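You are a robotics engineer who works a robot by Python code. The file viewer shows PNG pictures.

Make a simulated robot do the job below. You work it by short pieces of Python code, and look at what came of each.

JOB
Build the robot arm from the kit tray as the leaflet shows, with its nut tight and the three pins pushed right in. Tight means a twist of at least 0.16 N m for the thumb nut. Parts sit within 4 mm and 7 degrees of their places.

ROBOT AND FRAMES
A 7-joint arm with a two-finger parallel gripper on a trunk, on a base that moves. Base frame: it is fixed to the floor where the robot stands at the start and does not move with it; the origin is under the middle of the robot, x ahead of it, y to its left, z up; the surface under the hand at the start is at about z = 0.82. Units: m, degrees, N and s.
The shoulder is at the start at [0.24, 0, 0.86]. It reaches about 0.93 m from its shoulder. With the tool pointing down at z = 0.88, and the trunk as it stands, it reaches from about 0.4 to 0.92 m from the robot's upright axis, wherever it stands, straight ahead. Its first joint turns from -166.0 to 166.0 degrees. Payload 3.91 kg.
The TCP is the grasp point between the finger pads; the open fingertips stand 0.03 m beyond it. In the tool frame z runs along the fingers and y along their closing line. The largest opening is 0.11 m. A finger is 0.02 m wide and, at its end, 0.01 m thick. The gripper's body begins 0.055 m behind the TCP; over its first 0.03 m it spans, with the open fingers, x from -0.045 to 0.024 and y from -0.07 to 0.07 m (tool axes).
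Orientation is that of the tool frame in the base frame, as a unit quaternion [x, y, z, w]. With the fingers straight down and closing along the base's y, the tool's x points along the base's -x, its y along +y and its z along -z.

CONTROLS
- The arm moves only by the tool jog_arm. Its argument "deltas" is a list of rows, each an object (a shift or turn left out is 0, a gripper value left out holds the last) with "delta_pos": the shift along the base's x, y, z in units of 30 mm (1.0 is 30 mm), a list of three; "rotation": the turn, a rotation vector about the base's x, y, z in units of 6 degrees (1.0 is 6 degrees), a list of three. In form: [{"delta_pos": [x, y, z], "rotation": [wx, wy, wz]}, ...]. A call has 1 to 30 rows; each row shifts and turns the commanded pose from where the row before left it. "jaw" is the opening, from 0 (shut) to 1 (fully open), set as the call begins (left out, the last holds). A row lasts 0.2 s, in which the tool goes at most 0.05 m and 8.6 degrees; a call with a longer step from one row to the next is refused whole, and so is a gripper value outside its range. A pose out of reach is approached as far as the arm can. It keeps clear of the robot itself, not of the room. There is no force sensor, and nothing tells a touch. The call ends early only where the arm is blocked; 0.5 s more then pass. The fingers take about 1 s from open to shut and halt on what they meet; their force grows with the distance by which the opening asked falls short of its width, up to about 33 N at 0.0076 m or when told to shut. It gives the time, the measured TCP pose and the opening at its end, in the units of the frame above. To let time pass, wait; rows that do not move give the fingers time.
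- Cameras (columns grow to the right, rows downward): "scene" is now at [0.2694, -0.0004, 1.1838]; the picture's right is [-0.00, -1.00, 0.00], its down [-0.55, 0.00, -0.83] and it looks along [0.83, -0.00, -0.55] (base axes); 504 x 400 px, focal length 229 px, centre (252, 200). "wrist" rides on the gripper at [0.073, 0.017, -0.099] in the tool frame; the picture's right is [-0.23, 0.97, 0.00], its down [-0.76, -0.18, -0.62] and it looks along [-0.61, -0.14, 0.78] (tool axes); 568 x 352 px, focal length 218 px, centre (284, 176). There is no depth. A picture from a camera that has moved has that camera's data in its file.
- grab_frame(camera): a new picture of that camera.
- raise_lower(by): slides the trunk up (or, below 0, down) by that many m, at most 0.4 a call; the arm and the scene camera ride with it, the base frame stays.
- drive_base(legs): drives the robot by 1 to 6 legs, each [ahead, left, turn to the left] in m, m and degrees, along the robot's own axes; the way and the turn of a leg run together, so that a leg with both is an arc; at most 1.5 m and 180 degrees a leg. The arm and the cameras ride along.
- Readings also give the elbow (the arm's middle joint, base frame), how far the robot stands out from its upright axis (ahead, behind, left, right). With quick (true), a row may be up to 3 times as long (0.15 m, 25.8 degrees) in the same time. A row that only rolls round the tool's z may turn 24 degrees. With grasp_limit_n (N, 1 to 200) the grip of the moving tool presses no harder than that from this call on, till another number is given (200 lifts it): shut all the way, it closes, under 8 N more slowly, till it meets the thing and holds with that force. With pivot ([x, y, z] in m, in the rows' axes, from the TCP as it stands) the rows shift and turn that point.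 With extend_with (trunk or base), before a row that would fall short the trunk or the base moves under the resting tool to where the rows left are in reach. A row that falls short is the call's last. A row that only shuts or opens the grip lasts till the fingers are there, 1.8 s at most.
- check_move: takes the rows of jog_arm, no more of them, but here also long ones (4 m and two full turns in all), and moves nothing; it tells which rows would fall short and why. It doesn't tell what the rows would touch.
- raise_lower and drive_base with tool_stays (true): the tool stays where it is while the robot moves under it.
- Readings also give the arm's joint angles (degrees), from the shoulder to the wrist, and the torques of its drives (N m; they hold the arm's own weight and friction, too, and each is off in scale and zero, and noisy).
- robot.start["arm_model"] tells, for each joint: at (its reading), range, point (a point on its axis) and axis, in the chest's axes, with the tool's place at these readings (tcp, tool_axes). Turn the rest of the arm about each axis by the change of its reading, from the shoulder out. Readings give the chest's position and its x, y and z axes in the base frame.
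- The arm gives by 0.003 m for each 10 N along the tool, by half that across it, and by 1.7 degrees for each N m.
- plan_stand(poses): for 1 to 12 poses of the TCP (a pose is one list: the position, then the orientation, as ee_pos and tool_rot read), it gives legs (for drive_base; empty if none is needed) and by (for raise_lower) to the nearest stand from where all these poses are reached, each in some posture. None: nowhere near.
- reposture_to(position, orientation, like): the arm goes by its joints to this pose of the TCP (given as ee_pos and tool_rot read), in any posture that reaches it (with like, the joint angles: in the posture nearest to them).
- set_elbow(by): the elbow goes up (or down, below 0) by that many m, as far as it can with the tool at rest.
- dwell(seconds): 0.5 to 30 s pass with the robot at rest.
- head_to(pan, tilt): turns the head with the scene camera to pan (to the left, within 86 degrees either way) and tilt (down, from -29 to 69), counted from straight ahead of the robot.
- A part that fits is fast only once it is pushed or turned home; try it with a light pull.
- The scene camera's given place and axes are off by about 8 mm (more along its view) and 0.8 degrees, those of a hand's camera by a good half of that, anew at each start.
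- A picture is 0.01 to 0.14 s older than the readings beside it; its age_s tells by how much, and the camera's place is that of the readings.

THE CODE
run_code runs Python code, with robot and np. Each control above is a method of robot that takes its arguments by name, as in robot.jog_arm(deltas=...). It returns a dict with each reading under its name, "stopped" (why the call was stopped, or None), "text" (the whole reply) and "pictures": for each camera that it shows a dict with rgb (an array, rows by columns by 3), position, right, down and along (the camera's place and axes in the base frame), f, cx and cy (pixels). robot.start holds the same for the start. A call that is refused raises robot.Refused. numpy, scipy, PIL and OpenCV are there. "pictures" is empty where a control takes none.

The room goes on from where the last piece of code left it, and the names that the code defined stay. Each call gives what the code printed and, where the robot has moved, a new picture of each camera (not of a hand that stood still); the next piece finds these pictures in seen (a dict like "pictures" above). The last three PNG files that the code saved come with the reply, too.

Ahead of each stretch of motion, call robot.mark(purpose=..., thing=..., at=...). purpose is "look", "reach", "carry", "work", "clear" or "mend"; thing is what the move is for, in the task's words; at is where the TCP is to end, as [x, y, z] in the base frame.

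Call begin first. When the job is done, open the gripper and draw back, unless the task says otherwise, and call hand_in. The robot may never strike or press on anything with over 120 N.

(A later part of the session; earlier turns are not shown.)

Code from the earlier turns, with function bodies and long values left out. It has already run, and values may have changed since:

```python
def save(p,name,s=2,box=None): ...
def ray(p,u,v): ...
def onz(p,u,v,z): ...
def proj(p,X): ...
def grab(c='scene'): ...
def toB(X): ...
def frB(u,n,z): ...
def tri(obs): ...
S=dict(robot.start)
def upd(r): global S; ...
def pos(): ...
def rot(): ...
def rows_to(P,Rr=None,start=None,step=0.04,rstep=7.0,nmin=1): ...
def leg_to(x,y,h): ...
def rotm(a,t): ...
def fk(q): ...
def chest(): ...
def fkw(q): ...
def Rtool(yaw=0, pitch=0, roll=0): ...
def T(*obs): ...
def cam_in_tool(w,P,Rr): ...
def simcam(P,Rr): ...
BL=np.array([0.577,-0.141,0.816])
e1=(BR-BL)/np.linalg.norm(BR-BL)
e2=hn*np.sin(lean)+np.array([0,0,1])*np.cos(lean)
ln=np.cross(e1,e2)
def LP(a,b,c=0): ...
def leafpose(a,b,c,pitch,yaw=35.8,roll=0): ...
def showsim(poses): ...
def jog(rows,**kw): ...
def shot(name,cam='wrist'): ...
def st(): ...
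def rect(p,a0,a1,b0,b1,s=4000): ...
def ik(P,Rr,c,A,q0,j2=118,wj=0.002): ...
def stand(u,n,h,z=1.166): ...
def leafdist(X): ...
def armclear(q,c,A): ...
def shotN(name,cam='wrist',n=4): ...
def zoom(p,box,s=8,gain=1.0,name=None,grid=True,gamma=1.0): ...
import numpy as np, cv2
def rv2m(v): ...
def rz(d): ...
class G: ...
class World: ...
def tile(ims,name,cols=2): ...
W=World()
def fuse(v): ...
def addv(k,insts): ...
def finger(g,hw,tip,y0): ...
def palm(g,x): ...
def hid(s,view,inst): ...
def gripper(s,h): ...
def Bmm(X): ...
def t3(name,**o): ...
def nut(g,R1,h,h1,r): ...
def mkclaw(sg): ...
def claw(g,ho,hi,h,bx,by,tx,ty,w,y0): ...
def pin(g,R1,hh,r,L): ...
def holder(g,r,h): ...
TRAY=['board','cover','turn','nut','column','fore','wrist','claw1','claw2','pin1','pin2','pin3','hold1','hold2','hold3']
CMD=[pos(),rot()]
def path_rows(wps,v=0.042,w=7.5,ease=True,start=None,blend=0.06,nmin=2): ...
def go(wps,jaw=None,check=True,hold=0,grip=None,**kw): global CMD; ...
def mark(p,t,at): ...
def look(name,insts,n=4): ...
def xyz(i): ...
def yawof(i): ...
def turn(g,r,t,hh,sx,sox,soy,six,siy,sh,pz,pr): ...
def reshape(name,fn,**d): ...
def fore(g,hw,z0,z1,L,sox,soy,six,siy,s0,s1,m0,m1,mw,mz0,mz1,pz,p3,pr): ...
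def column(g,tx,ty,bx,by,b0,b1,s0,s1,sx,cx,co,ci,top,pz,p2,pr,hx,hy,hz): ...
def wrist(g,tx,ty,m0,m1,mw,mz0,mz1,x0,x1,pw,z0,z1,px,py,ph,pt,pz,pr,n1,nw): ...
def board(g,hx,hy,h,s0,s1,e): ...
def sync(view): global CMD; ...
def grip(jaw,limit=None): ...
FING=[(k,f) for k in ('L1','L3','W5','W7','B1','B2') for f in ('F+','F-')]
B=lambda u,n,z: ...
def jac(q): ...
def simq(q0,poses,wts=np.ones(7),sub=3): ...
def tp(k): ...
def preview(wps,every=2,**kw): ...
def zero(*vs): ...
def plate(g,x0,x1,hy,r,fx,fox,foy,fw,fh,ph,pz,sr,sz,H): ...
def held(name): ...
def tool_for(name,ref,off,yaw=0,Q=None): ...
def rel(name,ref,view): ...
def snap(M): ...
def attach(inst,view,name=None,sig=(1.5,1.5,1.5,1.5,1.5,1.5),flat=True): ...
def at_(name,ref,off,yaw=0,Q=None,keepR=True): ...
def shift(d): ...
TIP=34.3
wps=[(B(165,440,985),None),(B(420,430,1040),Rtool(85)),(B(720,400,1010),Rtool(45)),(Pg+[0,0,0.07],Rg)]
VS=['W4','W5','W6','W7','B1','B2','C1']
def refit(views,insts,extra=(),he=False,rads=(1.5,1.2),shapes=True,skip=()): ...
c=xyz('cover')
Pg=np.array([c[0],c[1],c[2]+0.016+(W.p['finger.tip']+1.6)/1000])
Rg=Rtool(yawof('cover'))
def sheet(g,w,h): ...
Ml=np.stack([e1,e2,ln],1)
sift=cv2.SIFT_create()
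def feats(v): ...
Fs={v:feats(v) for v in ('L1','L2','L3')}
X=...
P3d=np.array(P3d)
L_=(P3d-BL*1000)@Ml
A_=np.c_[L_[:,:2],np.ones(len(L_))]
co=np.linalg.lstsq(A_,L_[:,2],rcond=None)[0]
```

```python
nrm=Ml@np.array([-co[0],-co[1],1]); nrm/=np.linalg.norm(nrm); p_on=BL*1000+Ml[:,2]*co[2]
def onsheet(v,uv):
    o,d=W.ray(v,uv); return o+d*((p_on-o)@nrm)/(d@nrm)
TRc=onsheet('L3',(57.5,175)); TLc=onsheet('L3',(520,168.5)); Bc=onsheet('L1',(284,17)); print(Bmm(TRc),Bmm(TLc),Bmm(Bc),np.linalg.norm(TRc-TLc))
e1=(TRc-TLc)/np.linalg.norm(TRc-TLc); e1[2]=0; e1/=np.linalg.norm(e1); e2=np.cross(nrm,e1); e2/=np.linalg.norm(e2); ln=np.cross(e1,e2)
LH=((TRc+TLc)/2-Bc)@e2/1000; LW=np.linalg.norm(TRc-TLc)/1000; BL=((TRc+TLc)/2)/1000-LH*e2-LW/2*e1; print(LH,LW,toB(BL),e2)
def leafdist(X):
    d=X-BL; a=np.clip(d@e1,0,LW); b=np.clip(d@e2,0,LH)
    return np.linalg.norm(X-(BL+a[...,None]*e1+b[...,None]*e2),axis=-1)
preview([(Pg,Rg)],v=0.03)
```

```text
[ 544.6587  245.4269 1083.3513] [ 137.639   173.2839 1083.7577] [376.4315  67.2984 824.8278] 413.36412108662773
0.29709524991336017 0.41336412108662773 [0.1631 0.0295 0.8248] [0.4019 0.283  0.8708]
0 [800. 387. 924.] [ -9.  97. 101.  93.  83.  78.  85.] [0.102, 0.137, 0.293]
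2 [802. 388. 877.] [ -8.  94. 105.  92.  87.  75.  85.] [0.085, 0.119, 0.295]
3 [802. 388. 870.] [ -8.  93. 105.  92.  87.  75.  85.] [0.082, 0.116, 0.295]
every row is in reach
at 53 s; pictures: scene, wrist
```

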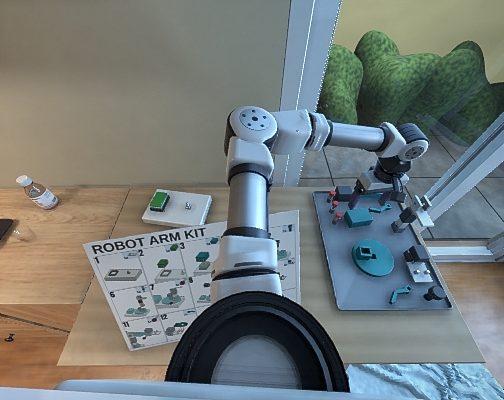

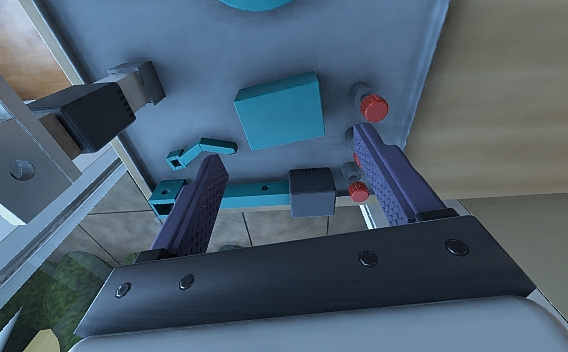

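```python
def elbow(by):
    upd(robot.set_elbow(by=by)); print('elbow',S['joint angles'],armclear(S['joint angles'],*chest()))
mark('reach','teal cover',Pg)
elbow(0.10)
go([(Pg,Rg)],v=0.03)
look('C2',TRAY)
grip(0)
look('C3',TRAY)
others=['column','fore','claw2','pin1','hold1','hold3','pin3']
W.fit([('C2',i) for i in others+['cover']],['C2@'],rads=(3,2,1.3)); W.show('C2@')
W.fit([('C3',i) for i in others],['C3@'],rads=(3,2,1.3)); W.show('C3@')
attach('cover','C3'); TRAY.remove('cover'); W.views['C3']['insts']=['F+','F-','PALM','coverH']+TRAY
W.fit([('C3','coverH')],['coverH:'],rads=(2,1.3)); W.show('coverH:')
tile([W.draw('C3',(30,0,480,270),4.2,insts=TRAY+['coverH'])],'a.png')
```

```text
elbow [-2.2, 116.5, 120.9, 93.6, 61.5, 60.8, 91.6] [0.177, 0.194, 0.292]
rows 4 err mm [0.3 0.8 0.8] deg [0.11 0.03 0.25] B [801.8 388.7 870.5] w 0.0875 q [-1.8, 106.5, 120.9, 91.4, 71.7, 60.1, 87.8] clear [0.139, 0.152, 0.295]
width 0.0694 t 56.3
fit: n 1027 median |r| 0.24 px
C2@ x=-0.41(0.03) y=-0.92(0.05) z=-0.77(0.06) a=0.09(0.03) b=0.01(0.03) c=0.04(0.02)
fit: n 780 median |r| 0.20 px
C3@ x=0.27(0.04) y=0.07(0.06) z=-1.14(0.06) a=0.02(0.03) b=-0.01(0.03) c=0.05(0.03)
fit: n 213 median |r| 0.27 px
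coverH: x=0.19(0.11) y=-0.03(0.09) z=51.22(0.19) rx=0.03(0.09) ry=0.05(0.14) yaw=-0.08(0.08)
at 56 s; pictures: scene, wrist, a.png
```

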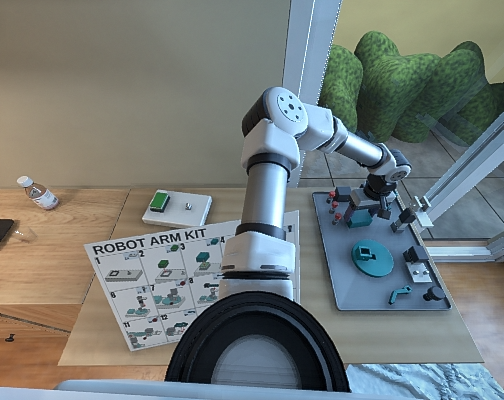

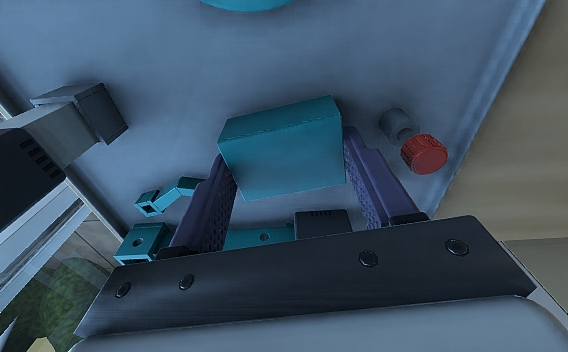

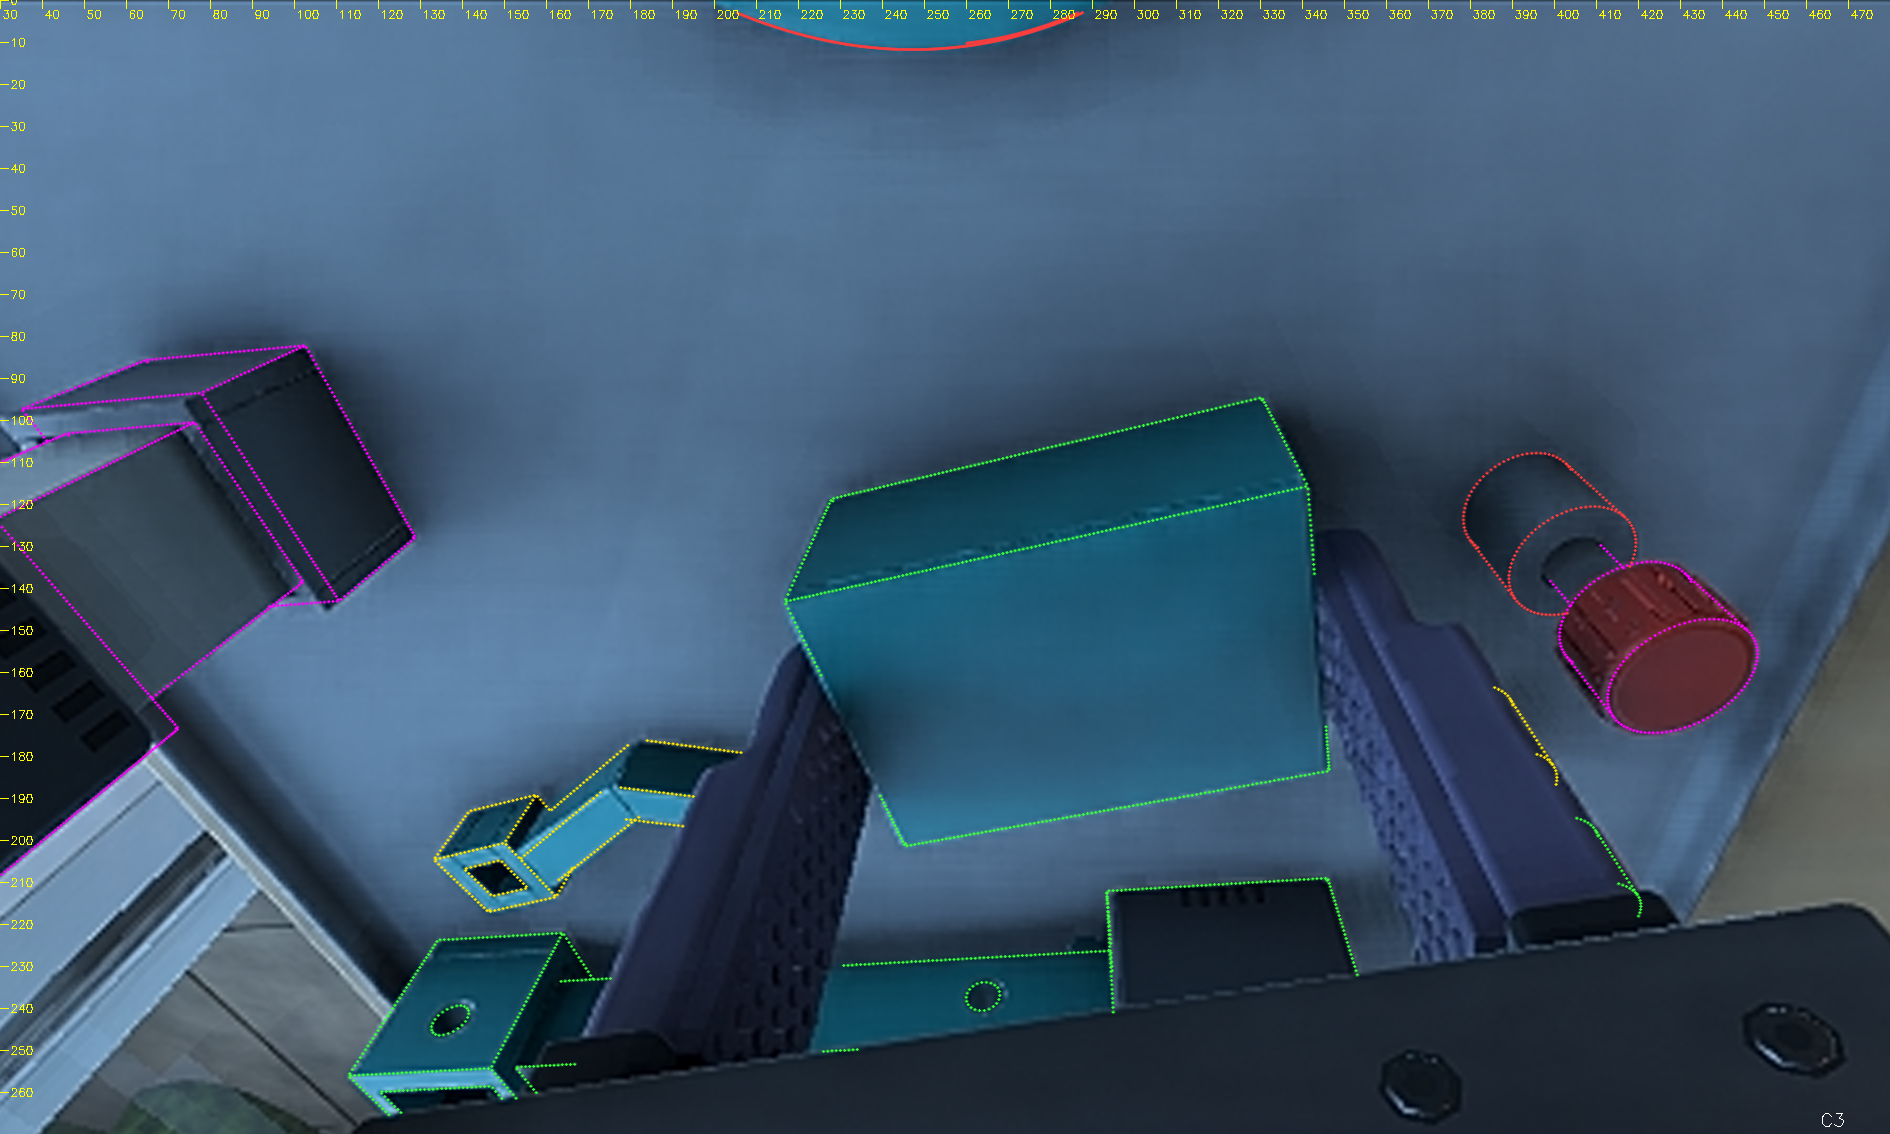

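```python
fx=W.p['plate.fx']
tg=tool_for('coverH','plate',(fx,0,48),180)
wps=[(shift((0,0,85))[0],None),(B(680,405,1040),Rtool(55)),(B(400,430,1050),Rtool(90)),(B(170,440,1000),tg[1]),tg]
preview(wps,3)
mark('carry','teal cover',tg[0]-[0,0,0.048])
go(wps)
elbow(0.11)
look('C4',['coverH','plate','boardP'])
W.fit([('C4','plate'),('C4','boardP')],['C4@'],rads=(3,2,1.3)); W.show('C4@')
W.fit([('C4','coverH'),('C3','coverH')],['coverH:'],rads=(1.5,1.3)); W.show('coverH:')
print(rel('coverH','plate','C4'))
tile([W.draw('C4',(170,20,410,220),7.5,insts=['plate','boardP','coverH'])],'a.png')
```

```text
0 [802. 388. 893.] [ -3. 108. 119.  92.  70.  62.  89.] [0.147, 0.161, 0.294]
3 [751. 395. 991.] [-13. 119. 112.  99.  62.  66.  85.] [0.186, 0.208, 0.255]
6 [ 642.  408. 1040.] [-32. 123. 103. 107.  60.  70.  78.] [0.204, 0.227, 0.194]
9 [ 517.  420. 1046.] [-51. 124. 100. 111.  60.  70.  75.] [0.217, 0.236, 0.183]
12 [ 393.  430. 1046.] [-65. 124. 101. 109.  60.  70.  77.] [0.23, 0.235, 0.214]
15 [ 271.  436. 1022.] [-73. 120. 106. 102.  62.  70.  84.] [0.232, 0.213, 0.237]
18 [161. 440. 980.] [-76. 114. 112.  91.  65.  70.  91.] [0.215, 0.177, 0.26]
20 [145. 440. 946.] [-76. 110. 114.  89.  67.  68.  92.] [0.2, 0.155, 0.262]
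every row is in reach
rows 21 err mm [0.9 1.  0.1] deg [ 0.19  0.07 -0.36] B [144.  441.  946.4] w 0.0694 q [-79.9, 97.2, 98.7, 88.6, 82.7, 81.7, 88.7] clear [0.15, 0.105, 0.261]
elbow [-71.9, 117.2, 123.2, 88.7, 58.0, 61.6, 96.2] [0.216, 0.175, 0.262]
fit: n 416 median |r| 0.10 px
C4@ x=0.27(0.18) y=-0.55(0.14) z=-0.48(0.13) a=-0.00(0.08) b=0.01(0.08) c=0.05(0.06)
fit: n 423 median |r| 0.24 px
coverH: x=0.43(0.07) y=-0.05(0.06) z=51.06(0.11) rx=0.04(0.09) ry=0.58(0.09) yaw=-0.06(0.07)
(array([-96.49,   0.89,  49.47]), array([ -0.09,   0.39, 179.67]))
at 62 s; pictures: scene, wrist, a.png
```

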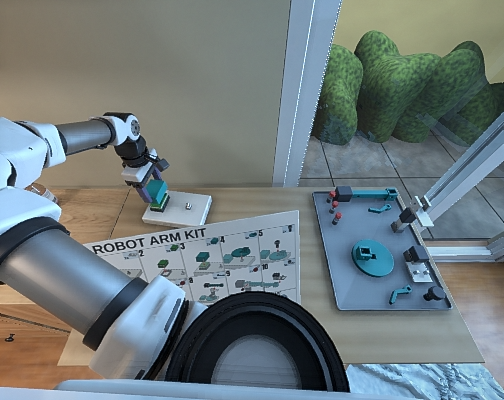

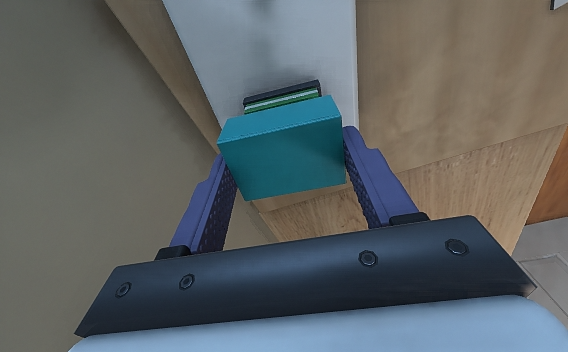

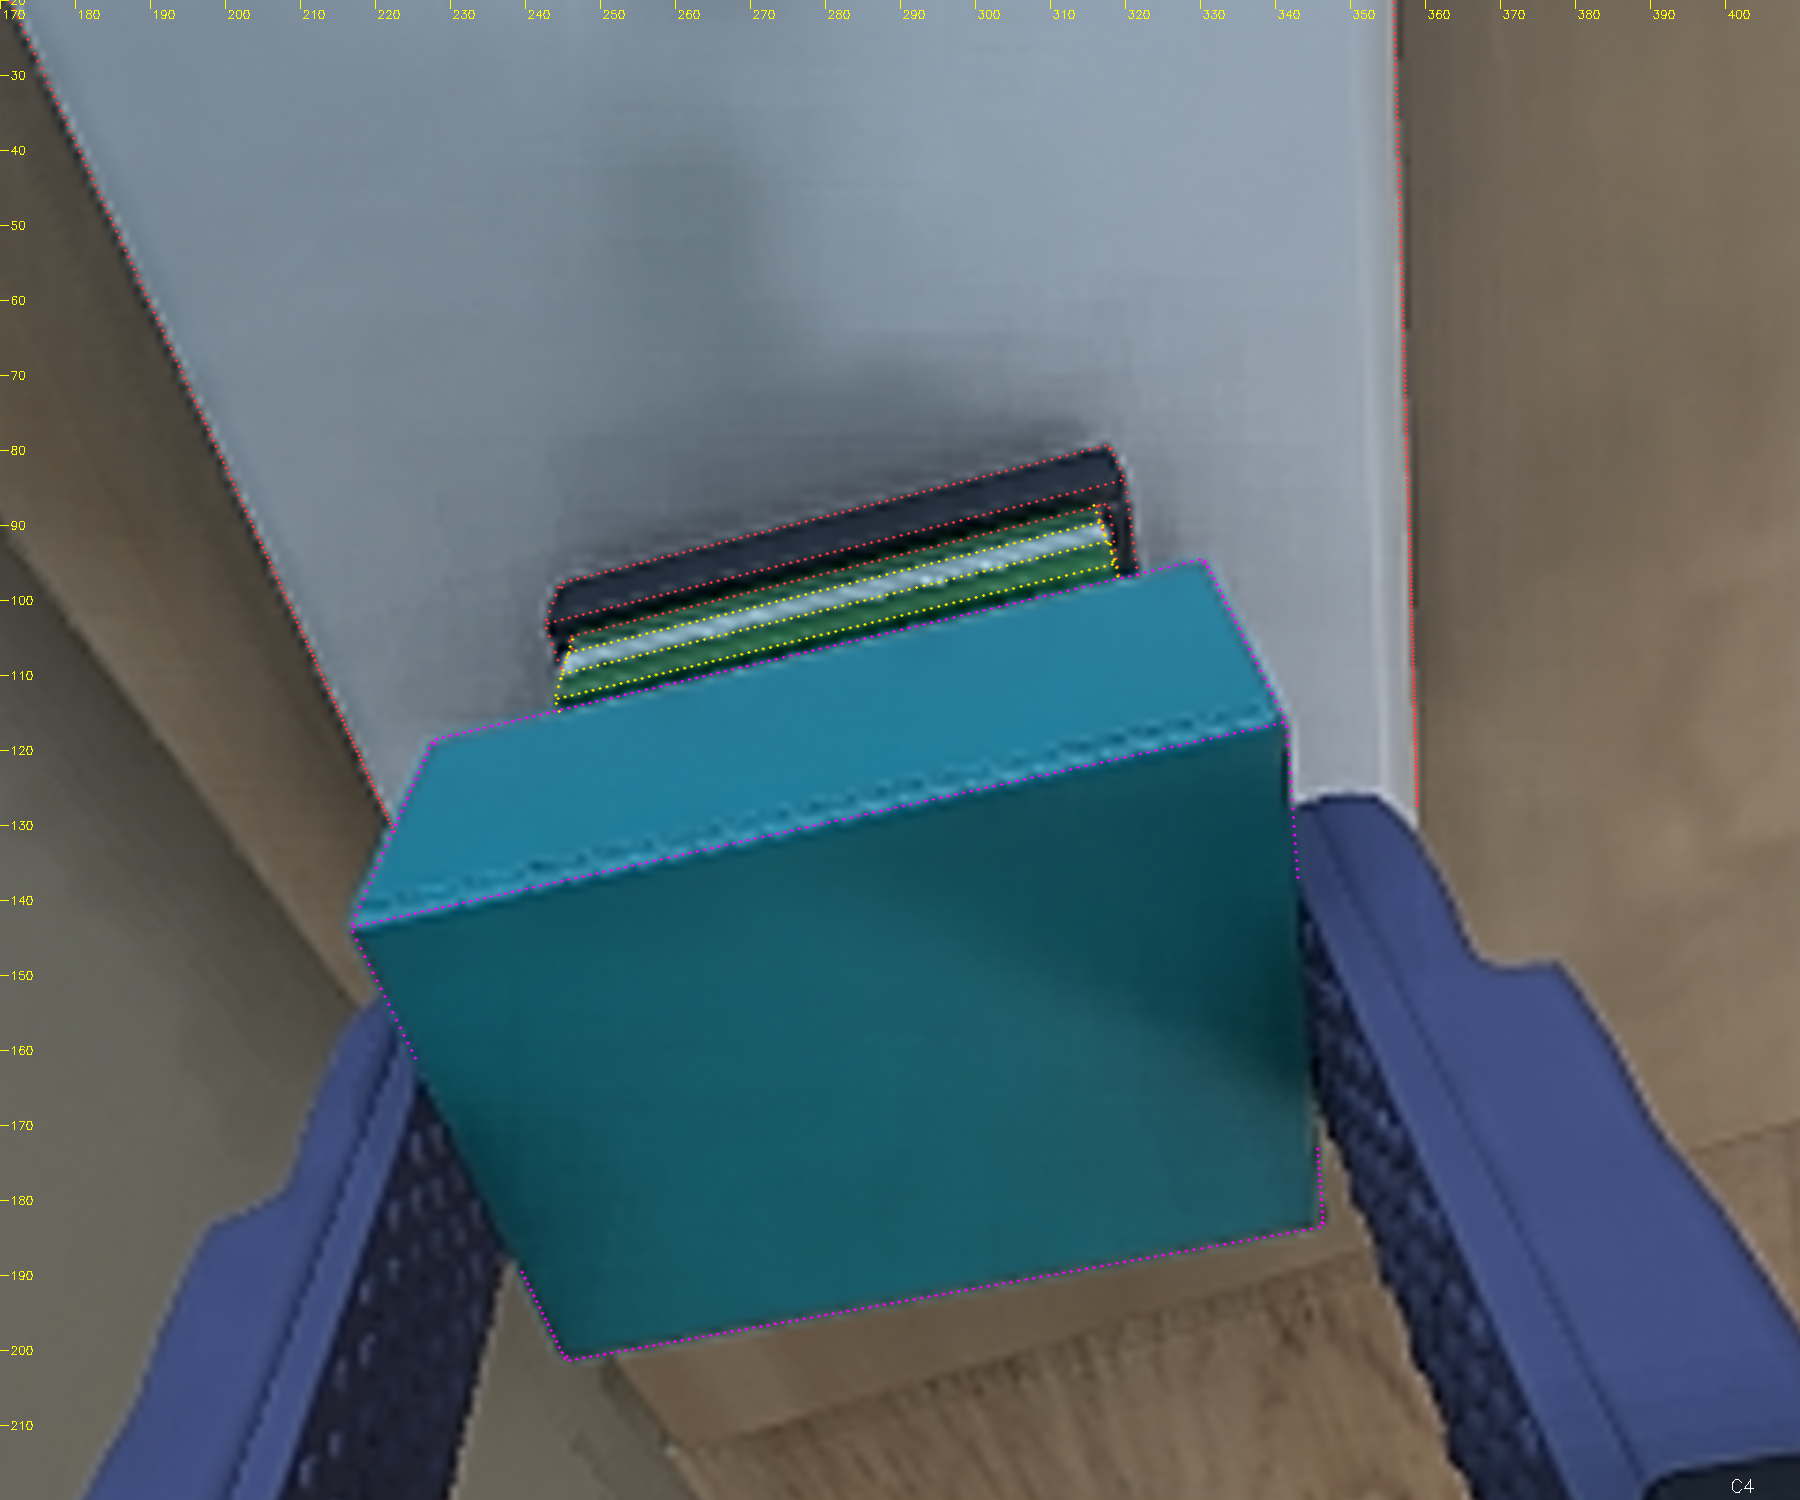

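```python
def rezero(view,insts,rads=(3,2,1.3)): W.fit([(view,i) for i in insts],[view+'@'],rads=rads,verbose=False); W.show(view+'@')
sync('C4')
go([at_('coverH','plate',(fx,0,18),180,keepR=False)],v=0.016)
look('C5',['coverH','plate','boardP']); rezero('C5',['plate'],(2,1.3))
d,a=rel('coverH','plate','C5'); print(d,a,S['joint torques'])
sync('C5')
mark('work','teal cover',CMD[0]-[0,0,0.018])
go([at_('coverH','plate',(fx,0,15),180),at_('coverH','plate',(fx,0,-2.5),180)],v=0.006,blend=0.002)
look('C6',['coverH','plate']); rezero('C6',['plate'],(3,2,1.3))
print(rel('coverH','plate','C6'),S['joint torques'])
tile([W.draw('C5',(190,70,400,220),4.5,insts=['plate','coverH']),W.draw('C6',(190,70,400,220),4.5,insts=['plate','coverH'])],'a.png')
```

```text
sync [ 0.95 -0.41  1.32] [ 0.17 -0.04 -0.31]
rows 4 err mm [-0.5  0.   0.6] deg [-0.32 -0.08  0.35] B [144.5 439.3 916.7] w 0.0694 q [-74.2, 110.0, 118.4, 88.6, 67.2, 64.0, 91.9] clear [0.191, 0.141, 0.261]
C5@ x=0.82(0.16) y=0.01(0.13) z=0.45(0.12) a=-0.06(0.09) b=-0.06(0.09) c=-0.04(0.06)
[-96.23   0.32  18.09] [  -0.      0.45 -179.69] [-0.59, 18.88, -8.36, -2.16, 0.16, 0.06, 0.07]
sync [ 0.47 -0.51  0.09] [-0.43 -0.13  0.31]
rows 6 err mm [-1.2  0.5  3. ] deg [ 0.04 -0.05  0.04] B [143.4 438.9 898.6] w 0.0694 q [-73.6, 108.2, 119.6, 87.9, 68.3, 62.9, 91.9] clear [0.182, 0.13, 0.261]
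C6@ x=0.52(0.19) y=0.15(0.48) z=-0.56(0.08) a=0.04(0.08) b=-0.01(0.09) c=-0.05(0.05)
(array([-97.18,  -0.15,   0.84]), array([  -0.05,    0.41, -179.77])) [0.49, 14.5, -6.56, -1.24, 0.13, -0.29, 0.09]
at 65 s; pictures: scene, wrist, a.png
```

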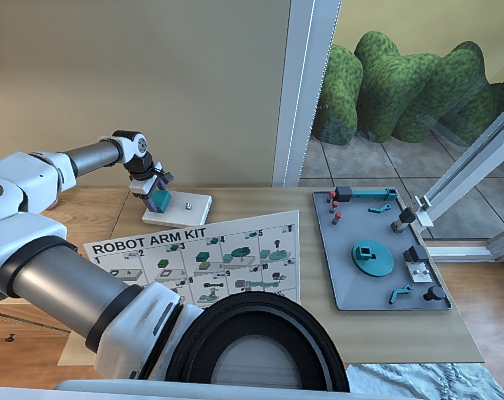

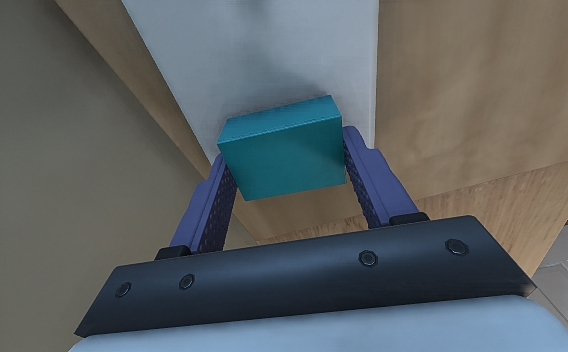

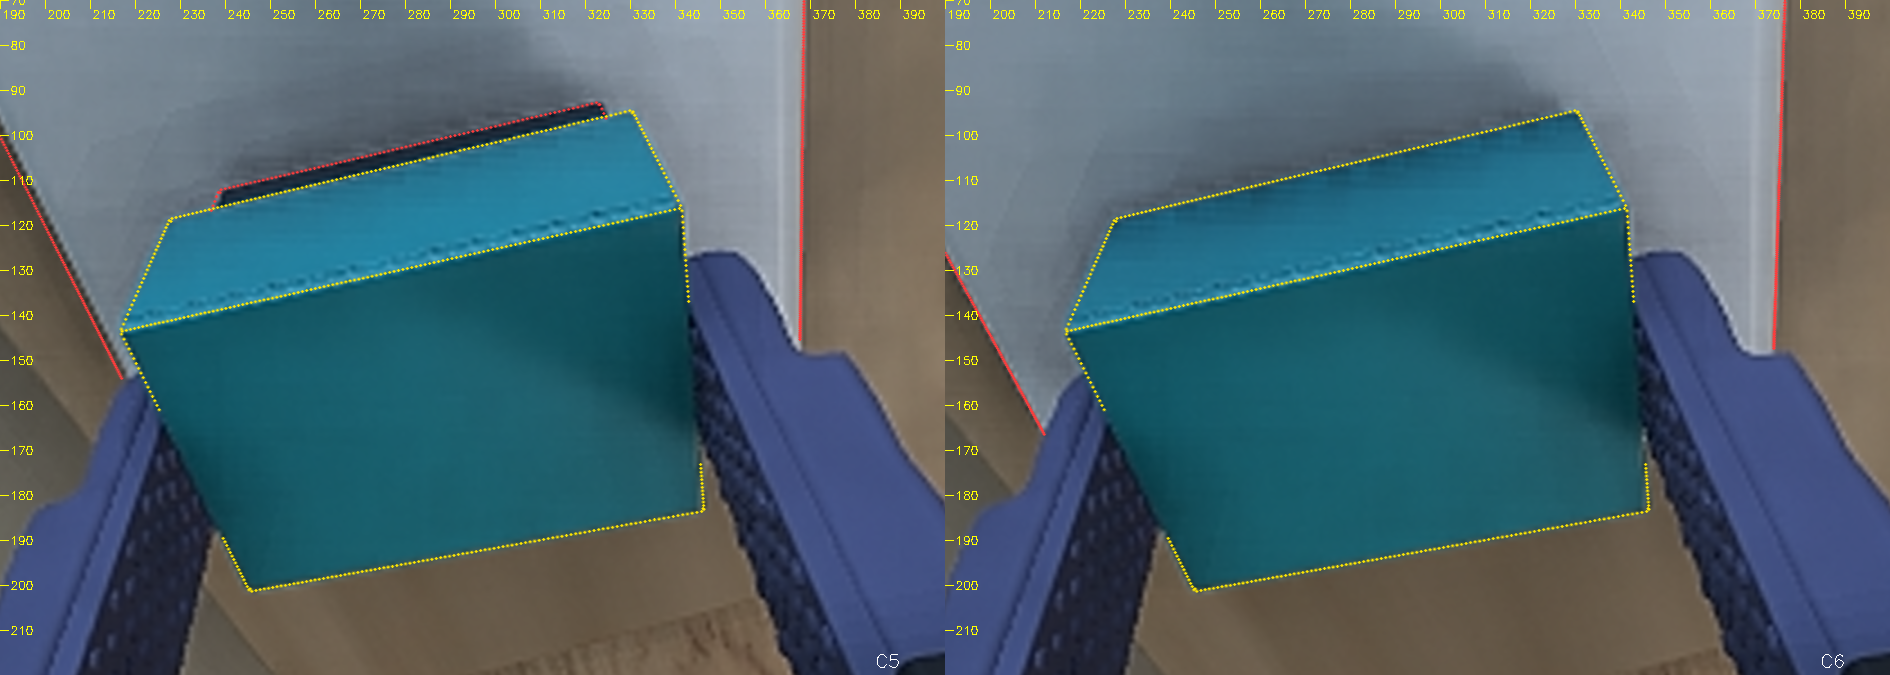

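```python
W.place('coverP','cover',(fx,0,0.8),180,parent='plate',sig=(1,1,.5,1e-3,1e-3,1))
tt=xyz('turn'); Mt=W.pose('turn')[1]; Pg=tt+Mt@np.array([W.p['turn.sx'],0,19+TIP])/1000; Rg=Rtool(yawof('turn'))
mark('clear','teal cover',CMD[0]+[0,0,0.04])
go([shift((0,0,3.3))],jaw=0.78,hold=1,nmin=1)
go([shift((0,0,35))],v=0.04,nmin=1)
look('C7',['plate','coverP']); W.fit([('C7','plate'),('C7','coverP')],['C7@','coverP:'],rads=(2,1.3)); W.show('C7@','coverP:')
wps=[(B(190,440,1000),None),(B(420,430,1045),None),(B(700,380,1030),Rg),(Pg+[0,0,0.065],Rg)]
preview(wps,3)
mark('reach','turntable',Pg)
go(wps,jaw=0.46)
look('T1',TRAY); rezero('T1',['turn','pin1','hold1','column'])
tile([W.draw('T1',(30,0,480,270),4.2,insts=TRAY)],'a.png')
```

```text
rows 2 err mm [-0.9  0.2 -0.4] deg [ 0.34  0.16 -0.12] B [143.8 439.  898.5] w 0.0858 q [-73.6, 108.5, 119.7, 88.3, 68.7, 62.7, 91.4] clear [0.183, 0.131, 0.26]
rows 1 err mm [-0.7  0.9 -1.5] deg [ 0.5   0.18 -0.12] B [143.3 439.5 932.4] w 0.0858 q [-75.4, 109.6, 115.4, 88.9, 68.7, 66.7, 91.4] clear [0.195, 0.146, 0.261]
fit: n 425 median |r| 0.13 px
C7@ x=0.11(0.19) y=-0.73(0.24) z=0.94(0.10) a=-0.05(0.08) b=-0.02(0.09) c=0.01(0.05)
coverP: x=-97.40(0.23) y=-0.04(0.11) z=0.87(0.20) yaw=180.07(0.14)
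0 [157. 440. 953.] [-76. 111. 114.  91.  67.  68.  90.] [0.204, 0.159, 0.259]
3 [ 257.  437. 1013.] [-74. 120. 108. 101.  63.  69.  78.] [0.23, 0.207, 0.239]
6 [ 379.  432. 1037.] [-65. 124. 103. 109.  61.  69.  62.] [0.23, 0.229, 0.215]
9 [ 502.  415. 1041.] [-53. 124. 101. 113.  61.  69.  44.] [0.219, 0.229, 0.178]
12 [ 626.  393. 1034.] [-36. 124. 103. 111.  61.  68.  29.] [0.207, 0.214, 0.171]
15 [ 722.  345. 1003.] [-20. 122. 107. 111.  63.  65.  14.] [0.198, 0.197, 0.203]
18 [772. 267. 943.] [ -8. 120. 113. 117.  70.  58.  -3.] [0.189, 0.171, 0.228]
19 [777. 259. 937.] [ -6. 119. 114. 117.  71.  57.  -5.] [0.188, 0.17, 0.231]
every row is in reach
rows 20 err mm [-0.3  0.5 -2.3] deg [ 0.07  0.09 -0.22] B [776.4 259.1 934.8] w 0.0505 q [-11.8, 103.7, 101.6, 117.0, 82.5, 73.8, -8.5] clear [0.129, 0.127, 0.231]
T1@ x=0.57(0.13) y=0.03(0.14) z=0.05(0.13) a=-0.05(0.07) b=0.12(0.07) c=-0.09(0.05)
at 71 s; pictures: scene, wrist, a.png
```

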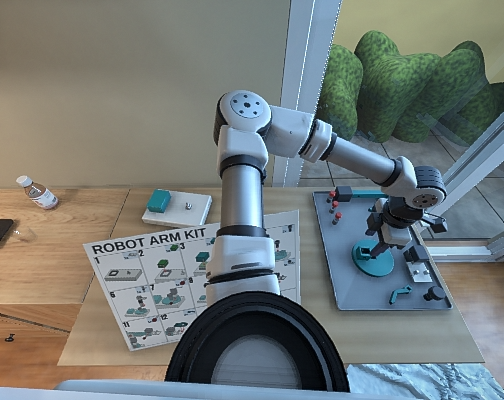

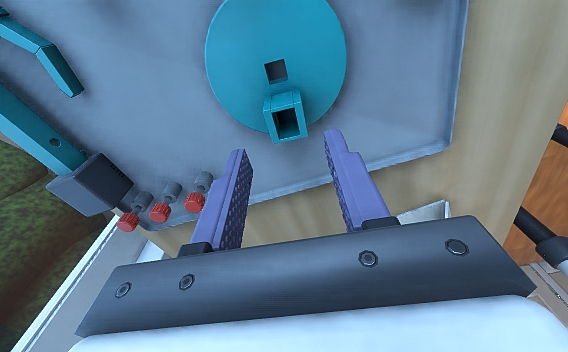

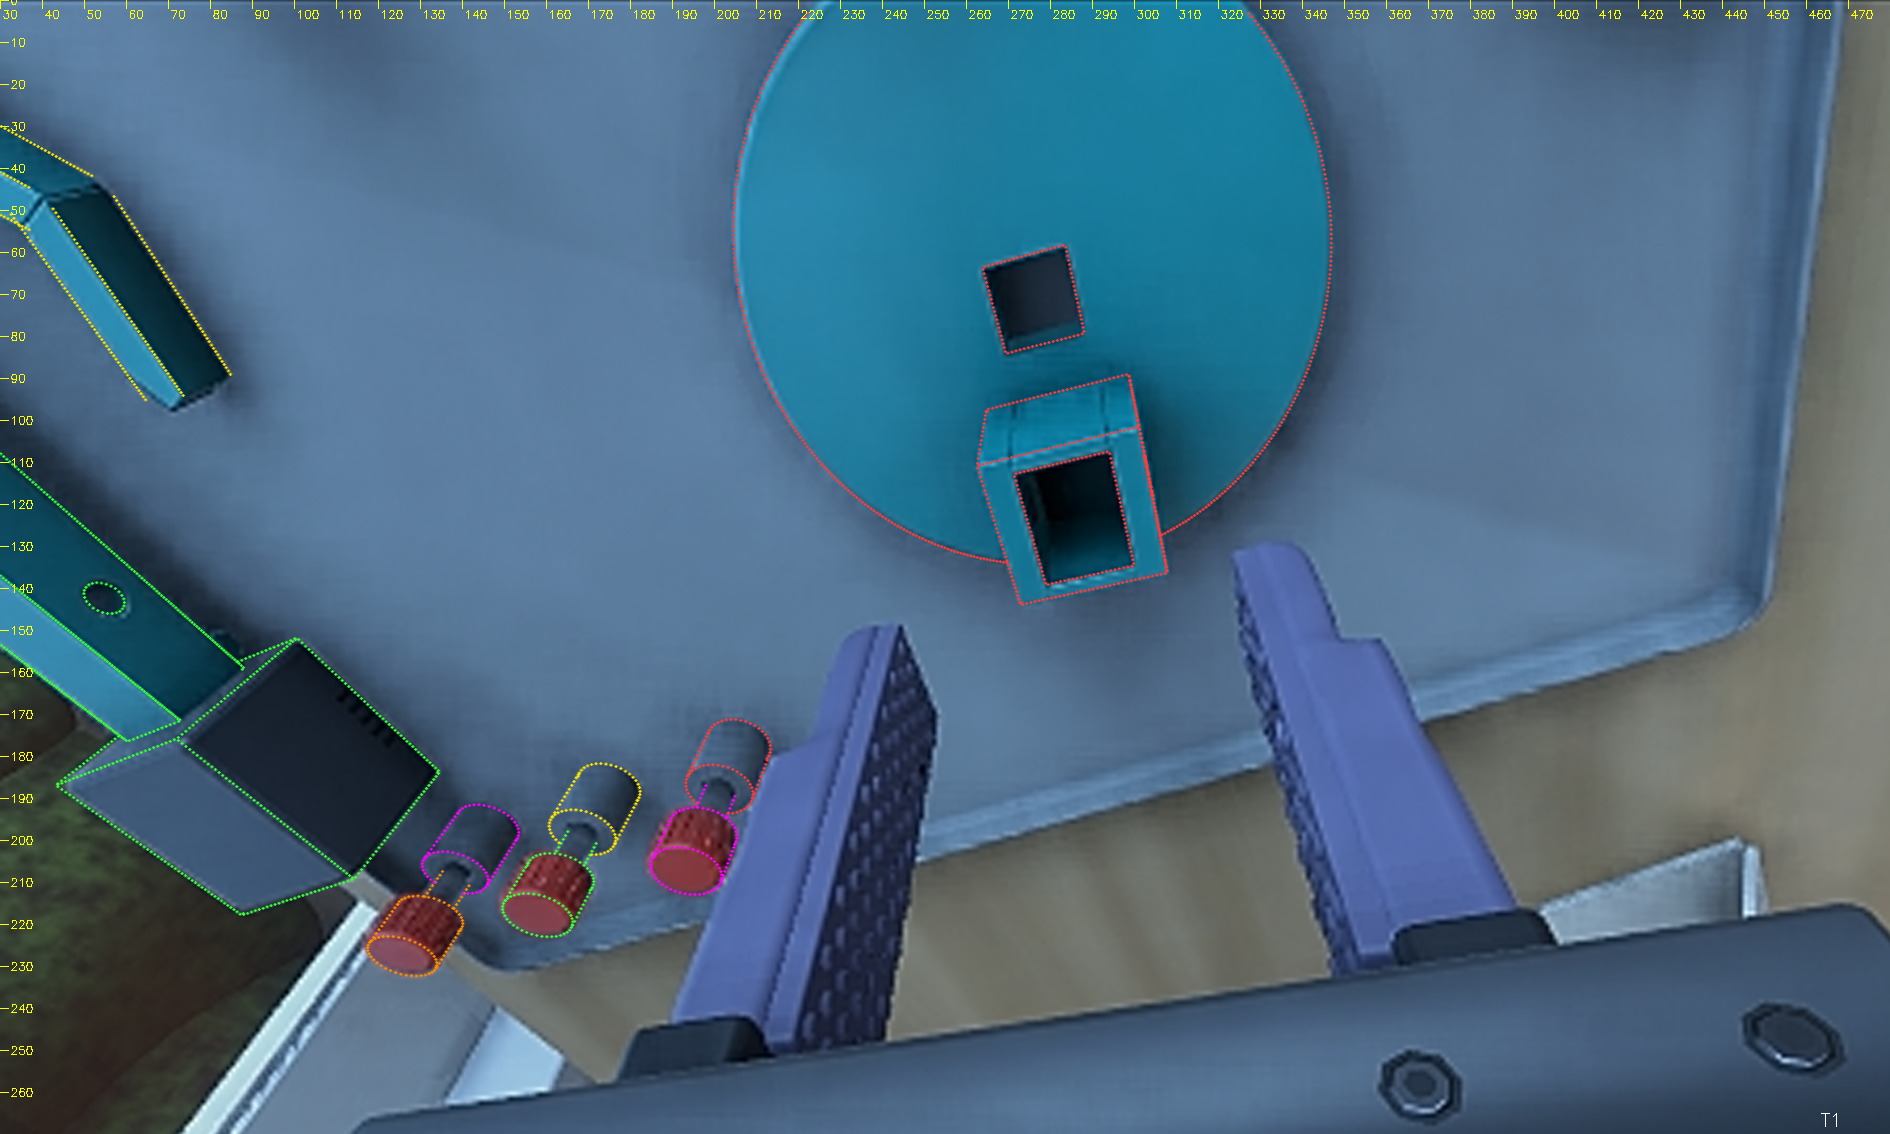

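```python
VS=['W4','W5','W6','W7','B1','B2','C1','C2','T1']
FING=[(k,f) for k in ('L1','L3','W5','W7','B1','C1','T1','P6') for f in ('F+','F-')]
refit(VS,TRAY+['board','cover'],he=True)
W.show('he@','finger.','turn.','turn:','pin.','pin1:','pin2:','pin3:','T1@')
sync('T1')
tt=xyz('turn'); Mt=W.pose('turn')[1]; Pg=tt+Mt@np.array([W.p['turn.sx'],0,19+TIP])/1000; Rg=Rtool(yawof('turn'))
go([(Pg,Rg)],v=0.03)
look('T2',TRAY)
grip(0)
look('T3',TRAY)
others=['fore','pin1','hold1','hold2','pin2']
rezero('T2',others+['turn']); rezero('T3',others)
attach('turn','T3'); TRAY.remove('turn'); W.views['T3']['insts']=['F+','F-','PALM','turnH']+TRAY
W.fit([('T3','turnH')],['turnH:'],rads=(3,2,1.3)); W.show('turnH:')
tile([W.draw('T3',(30,0,480,270),4.2,insts=TRAY+['turnH'])],'a.png')
```

```text
fit: n 11333 median |r| 0.19 px
he@ x=4.04(0.10) y=-1.20(0.08) z=8.64(0.43) a=-0.36(0.02) b=-0.26(0.04) c=0.10(0.04) f=218.50(0.05)
finger. hw=9.83(0.02) tip=32.82(0.44) y0=0.56(0.05)
turn. r=57.52(0.06) t=12.62(0.17) hh=8.26(0.10) sx=33.40(0.10) sox=15.33(0.08) soy=15.44(0.07) six=12.15(0.12) siy=9.19(0.09) sh=42.69(0.22) pz=29.90(0.55) pr=3.96(0.33)
turn: x=1049.67(0.21) y=-625.26(0.22) z=818.68(0.38) yaw=108.26(0.13)
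pin. R1=8.46(0.06) hh=13.77(0.19) r=4.00(0.17) L=36.00(3.00)
pin1: x=1127.62(0.29) y=-498.08(0.46) z=855.93(0.56)
pin2: x=1168.61(0.63) y=-478.07(1.03) z=855.06(0.95)
pin3: x=1209.72(0.58) y=-458.69(0.70) z=854.68(0.71)
T1@ x=0.57(0.22) y=-0.04(0.23) z=0.38(0.24) a=0.05(0.06) b=0.16(0.05) c=-0.04(0.04)
sync [ 0.85  0.48 -1.27] [ 0.13  0.24 -0.29]
rows 4 err mm [-1.1 -0.9  1.3] deg [ 0.3  -0.36 -0.02] B [777.1 257.8 873.3] w 0.0505 q [-9.3, 99.1, 108.7, 115.8, 90.1, 69.6, -11.2] clear [0.107, 0.095, 0.233]
width 0.0307 t 72.8
T2@ x=0.59(0.04) y=-0.15(0.06) z=-0.24(0.07) a=0.01(0.05) b=0.05(0.04) c=0.04(0.02)
T3@ x=0.75(0.18) y=0.05(0.28) z=-0.58(0.25) a=-0.12(0.08) b=0.05(0.06) c=0.00(0.07)
fit: n 381 median |r| 0.19 px
turnH: x=31.71(0.05) y=-0.10(0.04) z=53.78(0.07) rx=-0.13(0.07) ry=1.05(0.13) yaw=0.13(0.09)
at 73 s; pictures: scene, wrist, a.png
```

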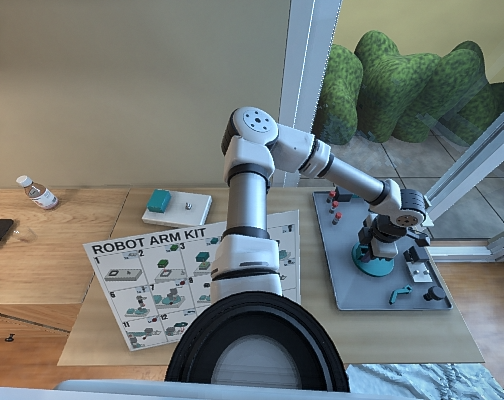

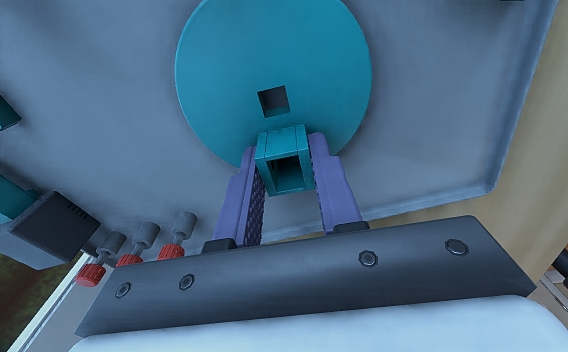

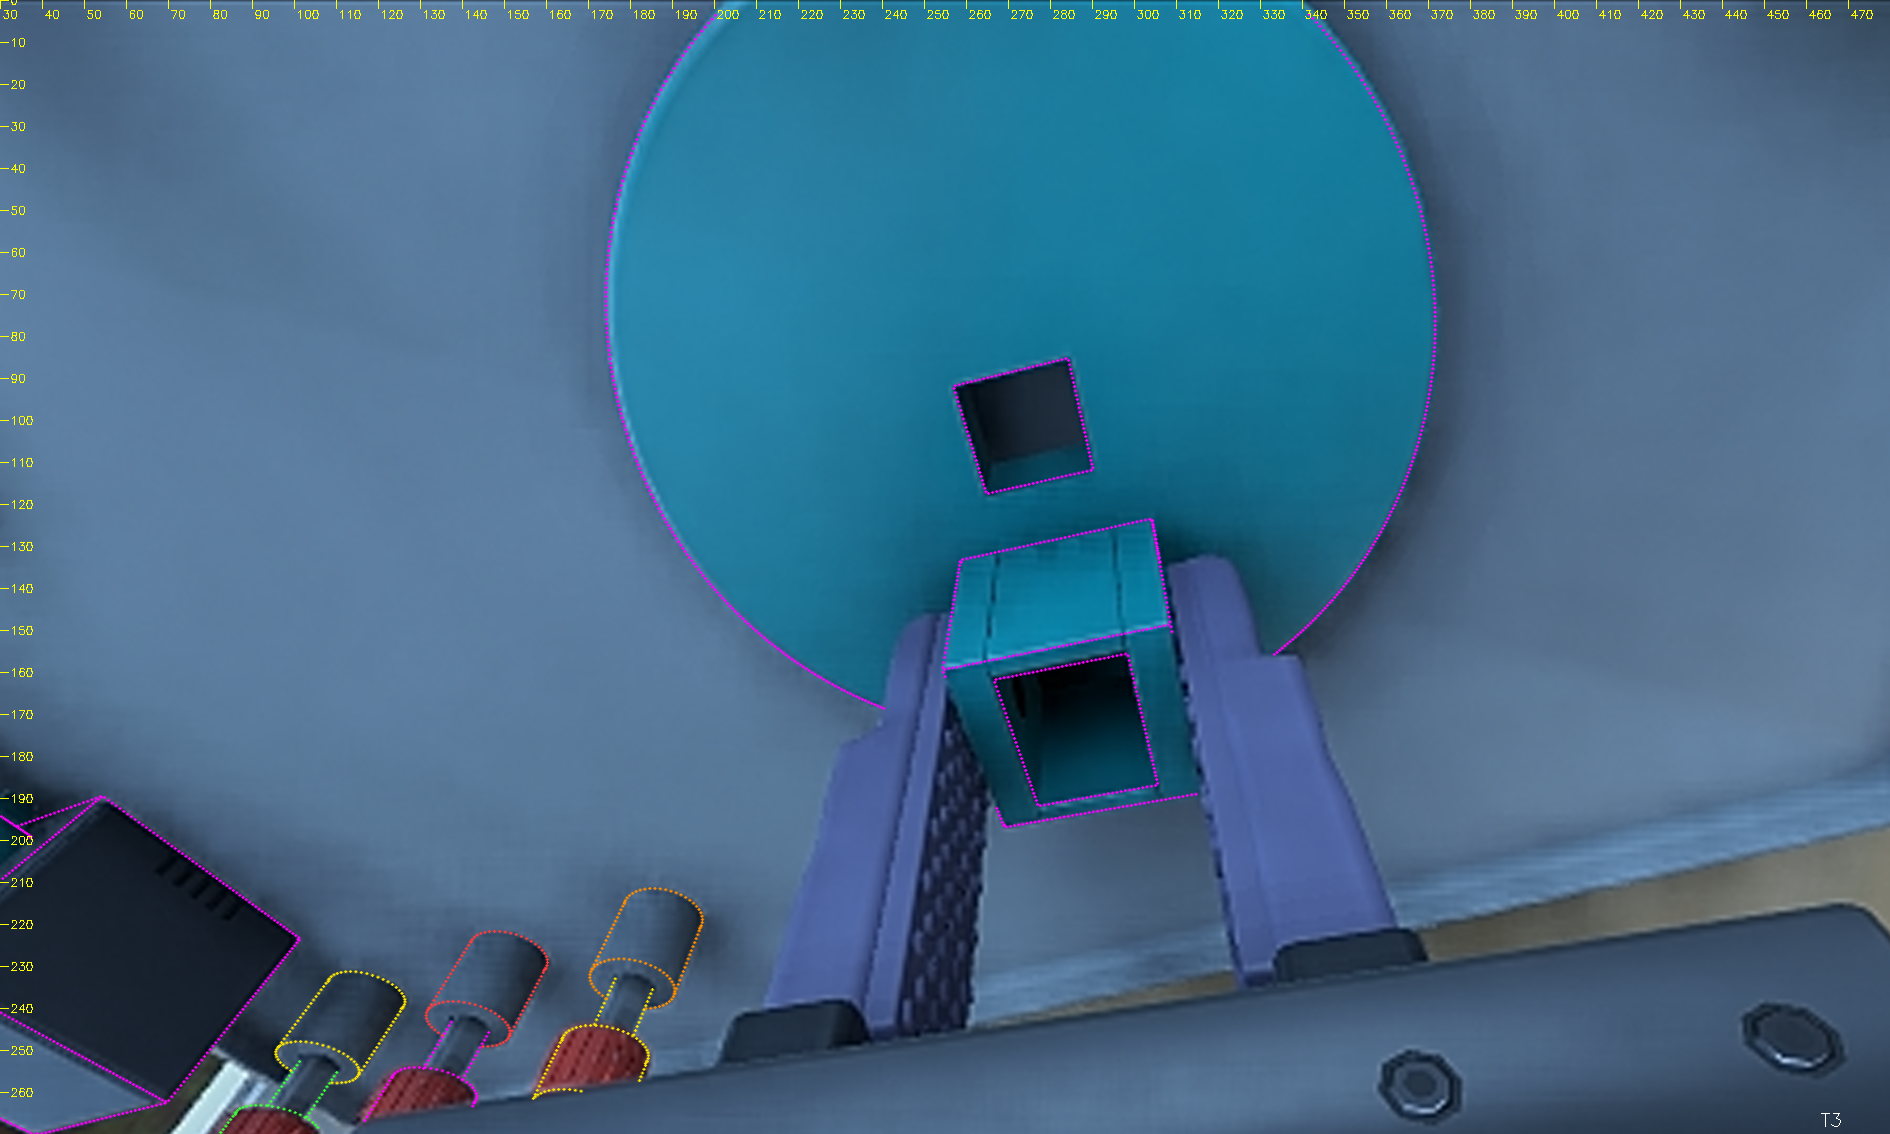

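```python
tg=tool_for('turnH','plate',(0,0,40),0)
wps=[(shift((0,0,90))[0],None),(B(690,385,1030),Rtool(150)),(B(540,405,1045),Rtool(205)),(B(390,410,1035),Rtool(262)),(tg[0]+[0,0,0.05],tg[1]),tg]
preview(wps,3,w=8)
mark('carry','turntable',tg[0]-[0,0,0.040])
go(wps,w=8)
look('T4',['turnH','plate','coverP']); rezero('T4',['plate','coverP'])
W.fit([('T4','turnH')],['turnH:'],rads=(2,1.3)); W.show('turnH:')
print(rel('turnH','plate','T4'))
tile([W.draw('T4',(120,0,450,250),5.5,insts=['plate','coverP','turnH'])],'a.png')
```

```text
0 [777. 259. 894.] [-10. 101. 106. 116.  87.  71. -10.] [0.115, 0.105, 0.232]
3 [755. 290. 979.] [-17. 107.  97. 116.  77.  76. -13.] [0.145, 0.154, 0.216]
6 [ 707.  360. 1016.] [-25. 111.  95. 110.  72.  79. -22.] [0.159, 0.185, 0.199]
9 [ 649.  390. 1034.] [-34. 114.  95. 110.  69.  78. -36.] [0.173, 0.205, 0.181]
12 [ 586.  399. 1040.] [-43. 117.  95. 112.  66.  76. -51.] [0.189, 0.214, 0.162]
15 [ 523.  405. 1044.] [-52. 120.  96. 114.  64.  74. -66.] [0.205, 0.222, 0.165]
18 [ 462.  408. 1040.] [-60. 122.  98. 115.  62.  71. -80.] [0.22, 0.223, 0.176]
21 [ 398.  410. 1034.] [-67. 124. 100. 114.  61.  69. -94.] [0.232, 0.221, 0.189]
24 [ 296.  418. 1001.] [ -73.  122.  108.  108.   62.   66. -102.] [0.234, 0.201, 0.212]
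27 [271. 420. 941.] [ -72.  117.  115.  106.   67.   61. -106.] [0.216, 0.164, 0.219]
every row is in reach
rows 28 err mm [-0.2 -1.4 -0.2] deg [-0.03  0.26  0.16] B [272.2 419.  941.2] w 0.0307 q [-76.7, 103.1, 101.9, 105.9, 79.2, 75.2, -110.4] clear [0.166, 0.123, 0.22]
T4@ x=0.36(0.25) y=0.10(0.48) z=-0.98(0.22) a=-0.04(0.10) b=-0.05(0.09) c=-0.04(0.10)
fit: n 372 median |r| 0.22 px
turnH: x=31.83(0.04) y=0.13(0.03) z=53.89(0.06) rx=-0.15(0.07) ry=1.21(0.13) yaw=0.15(0.09)
(array([ 1.01,  0.31, 39.94]), array([-0.19,  0.11,  0.06]))
at 79 s; pictures: scene, wrist, a.png
```

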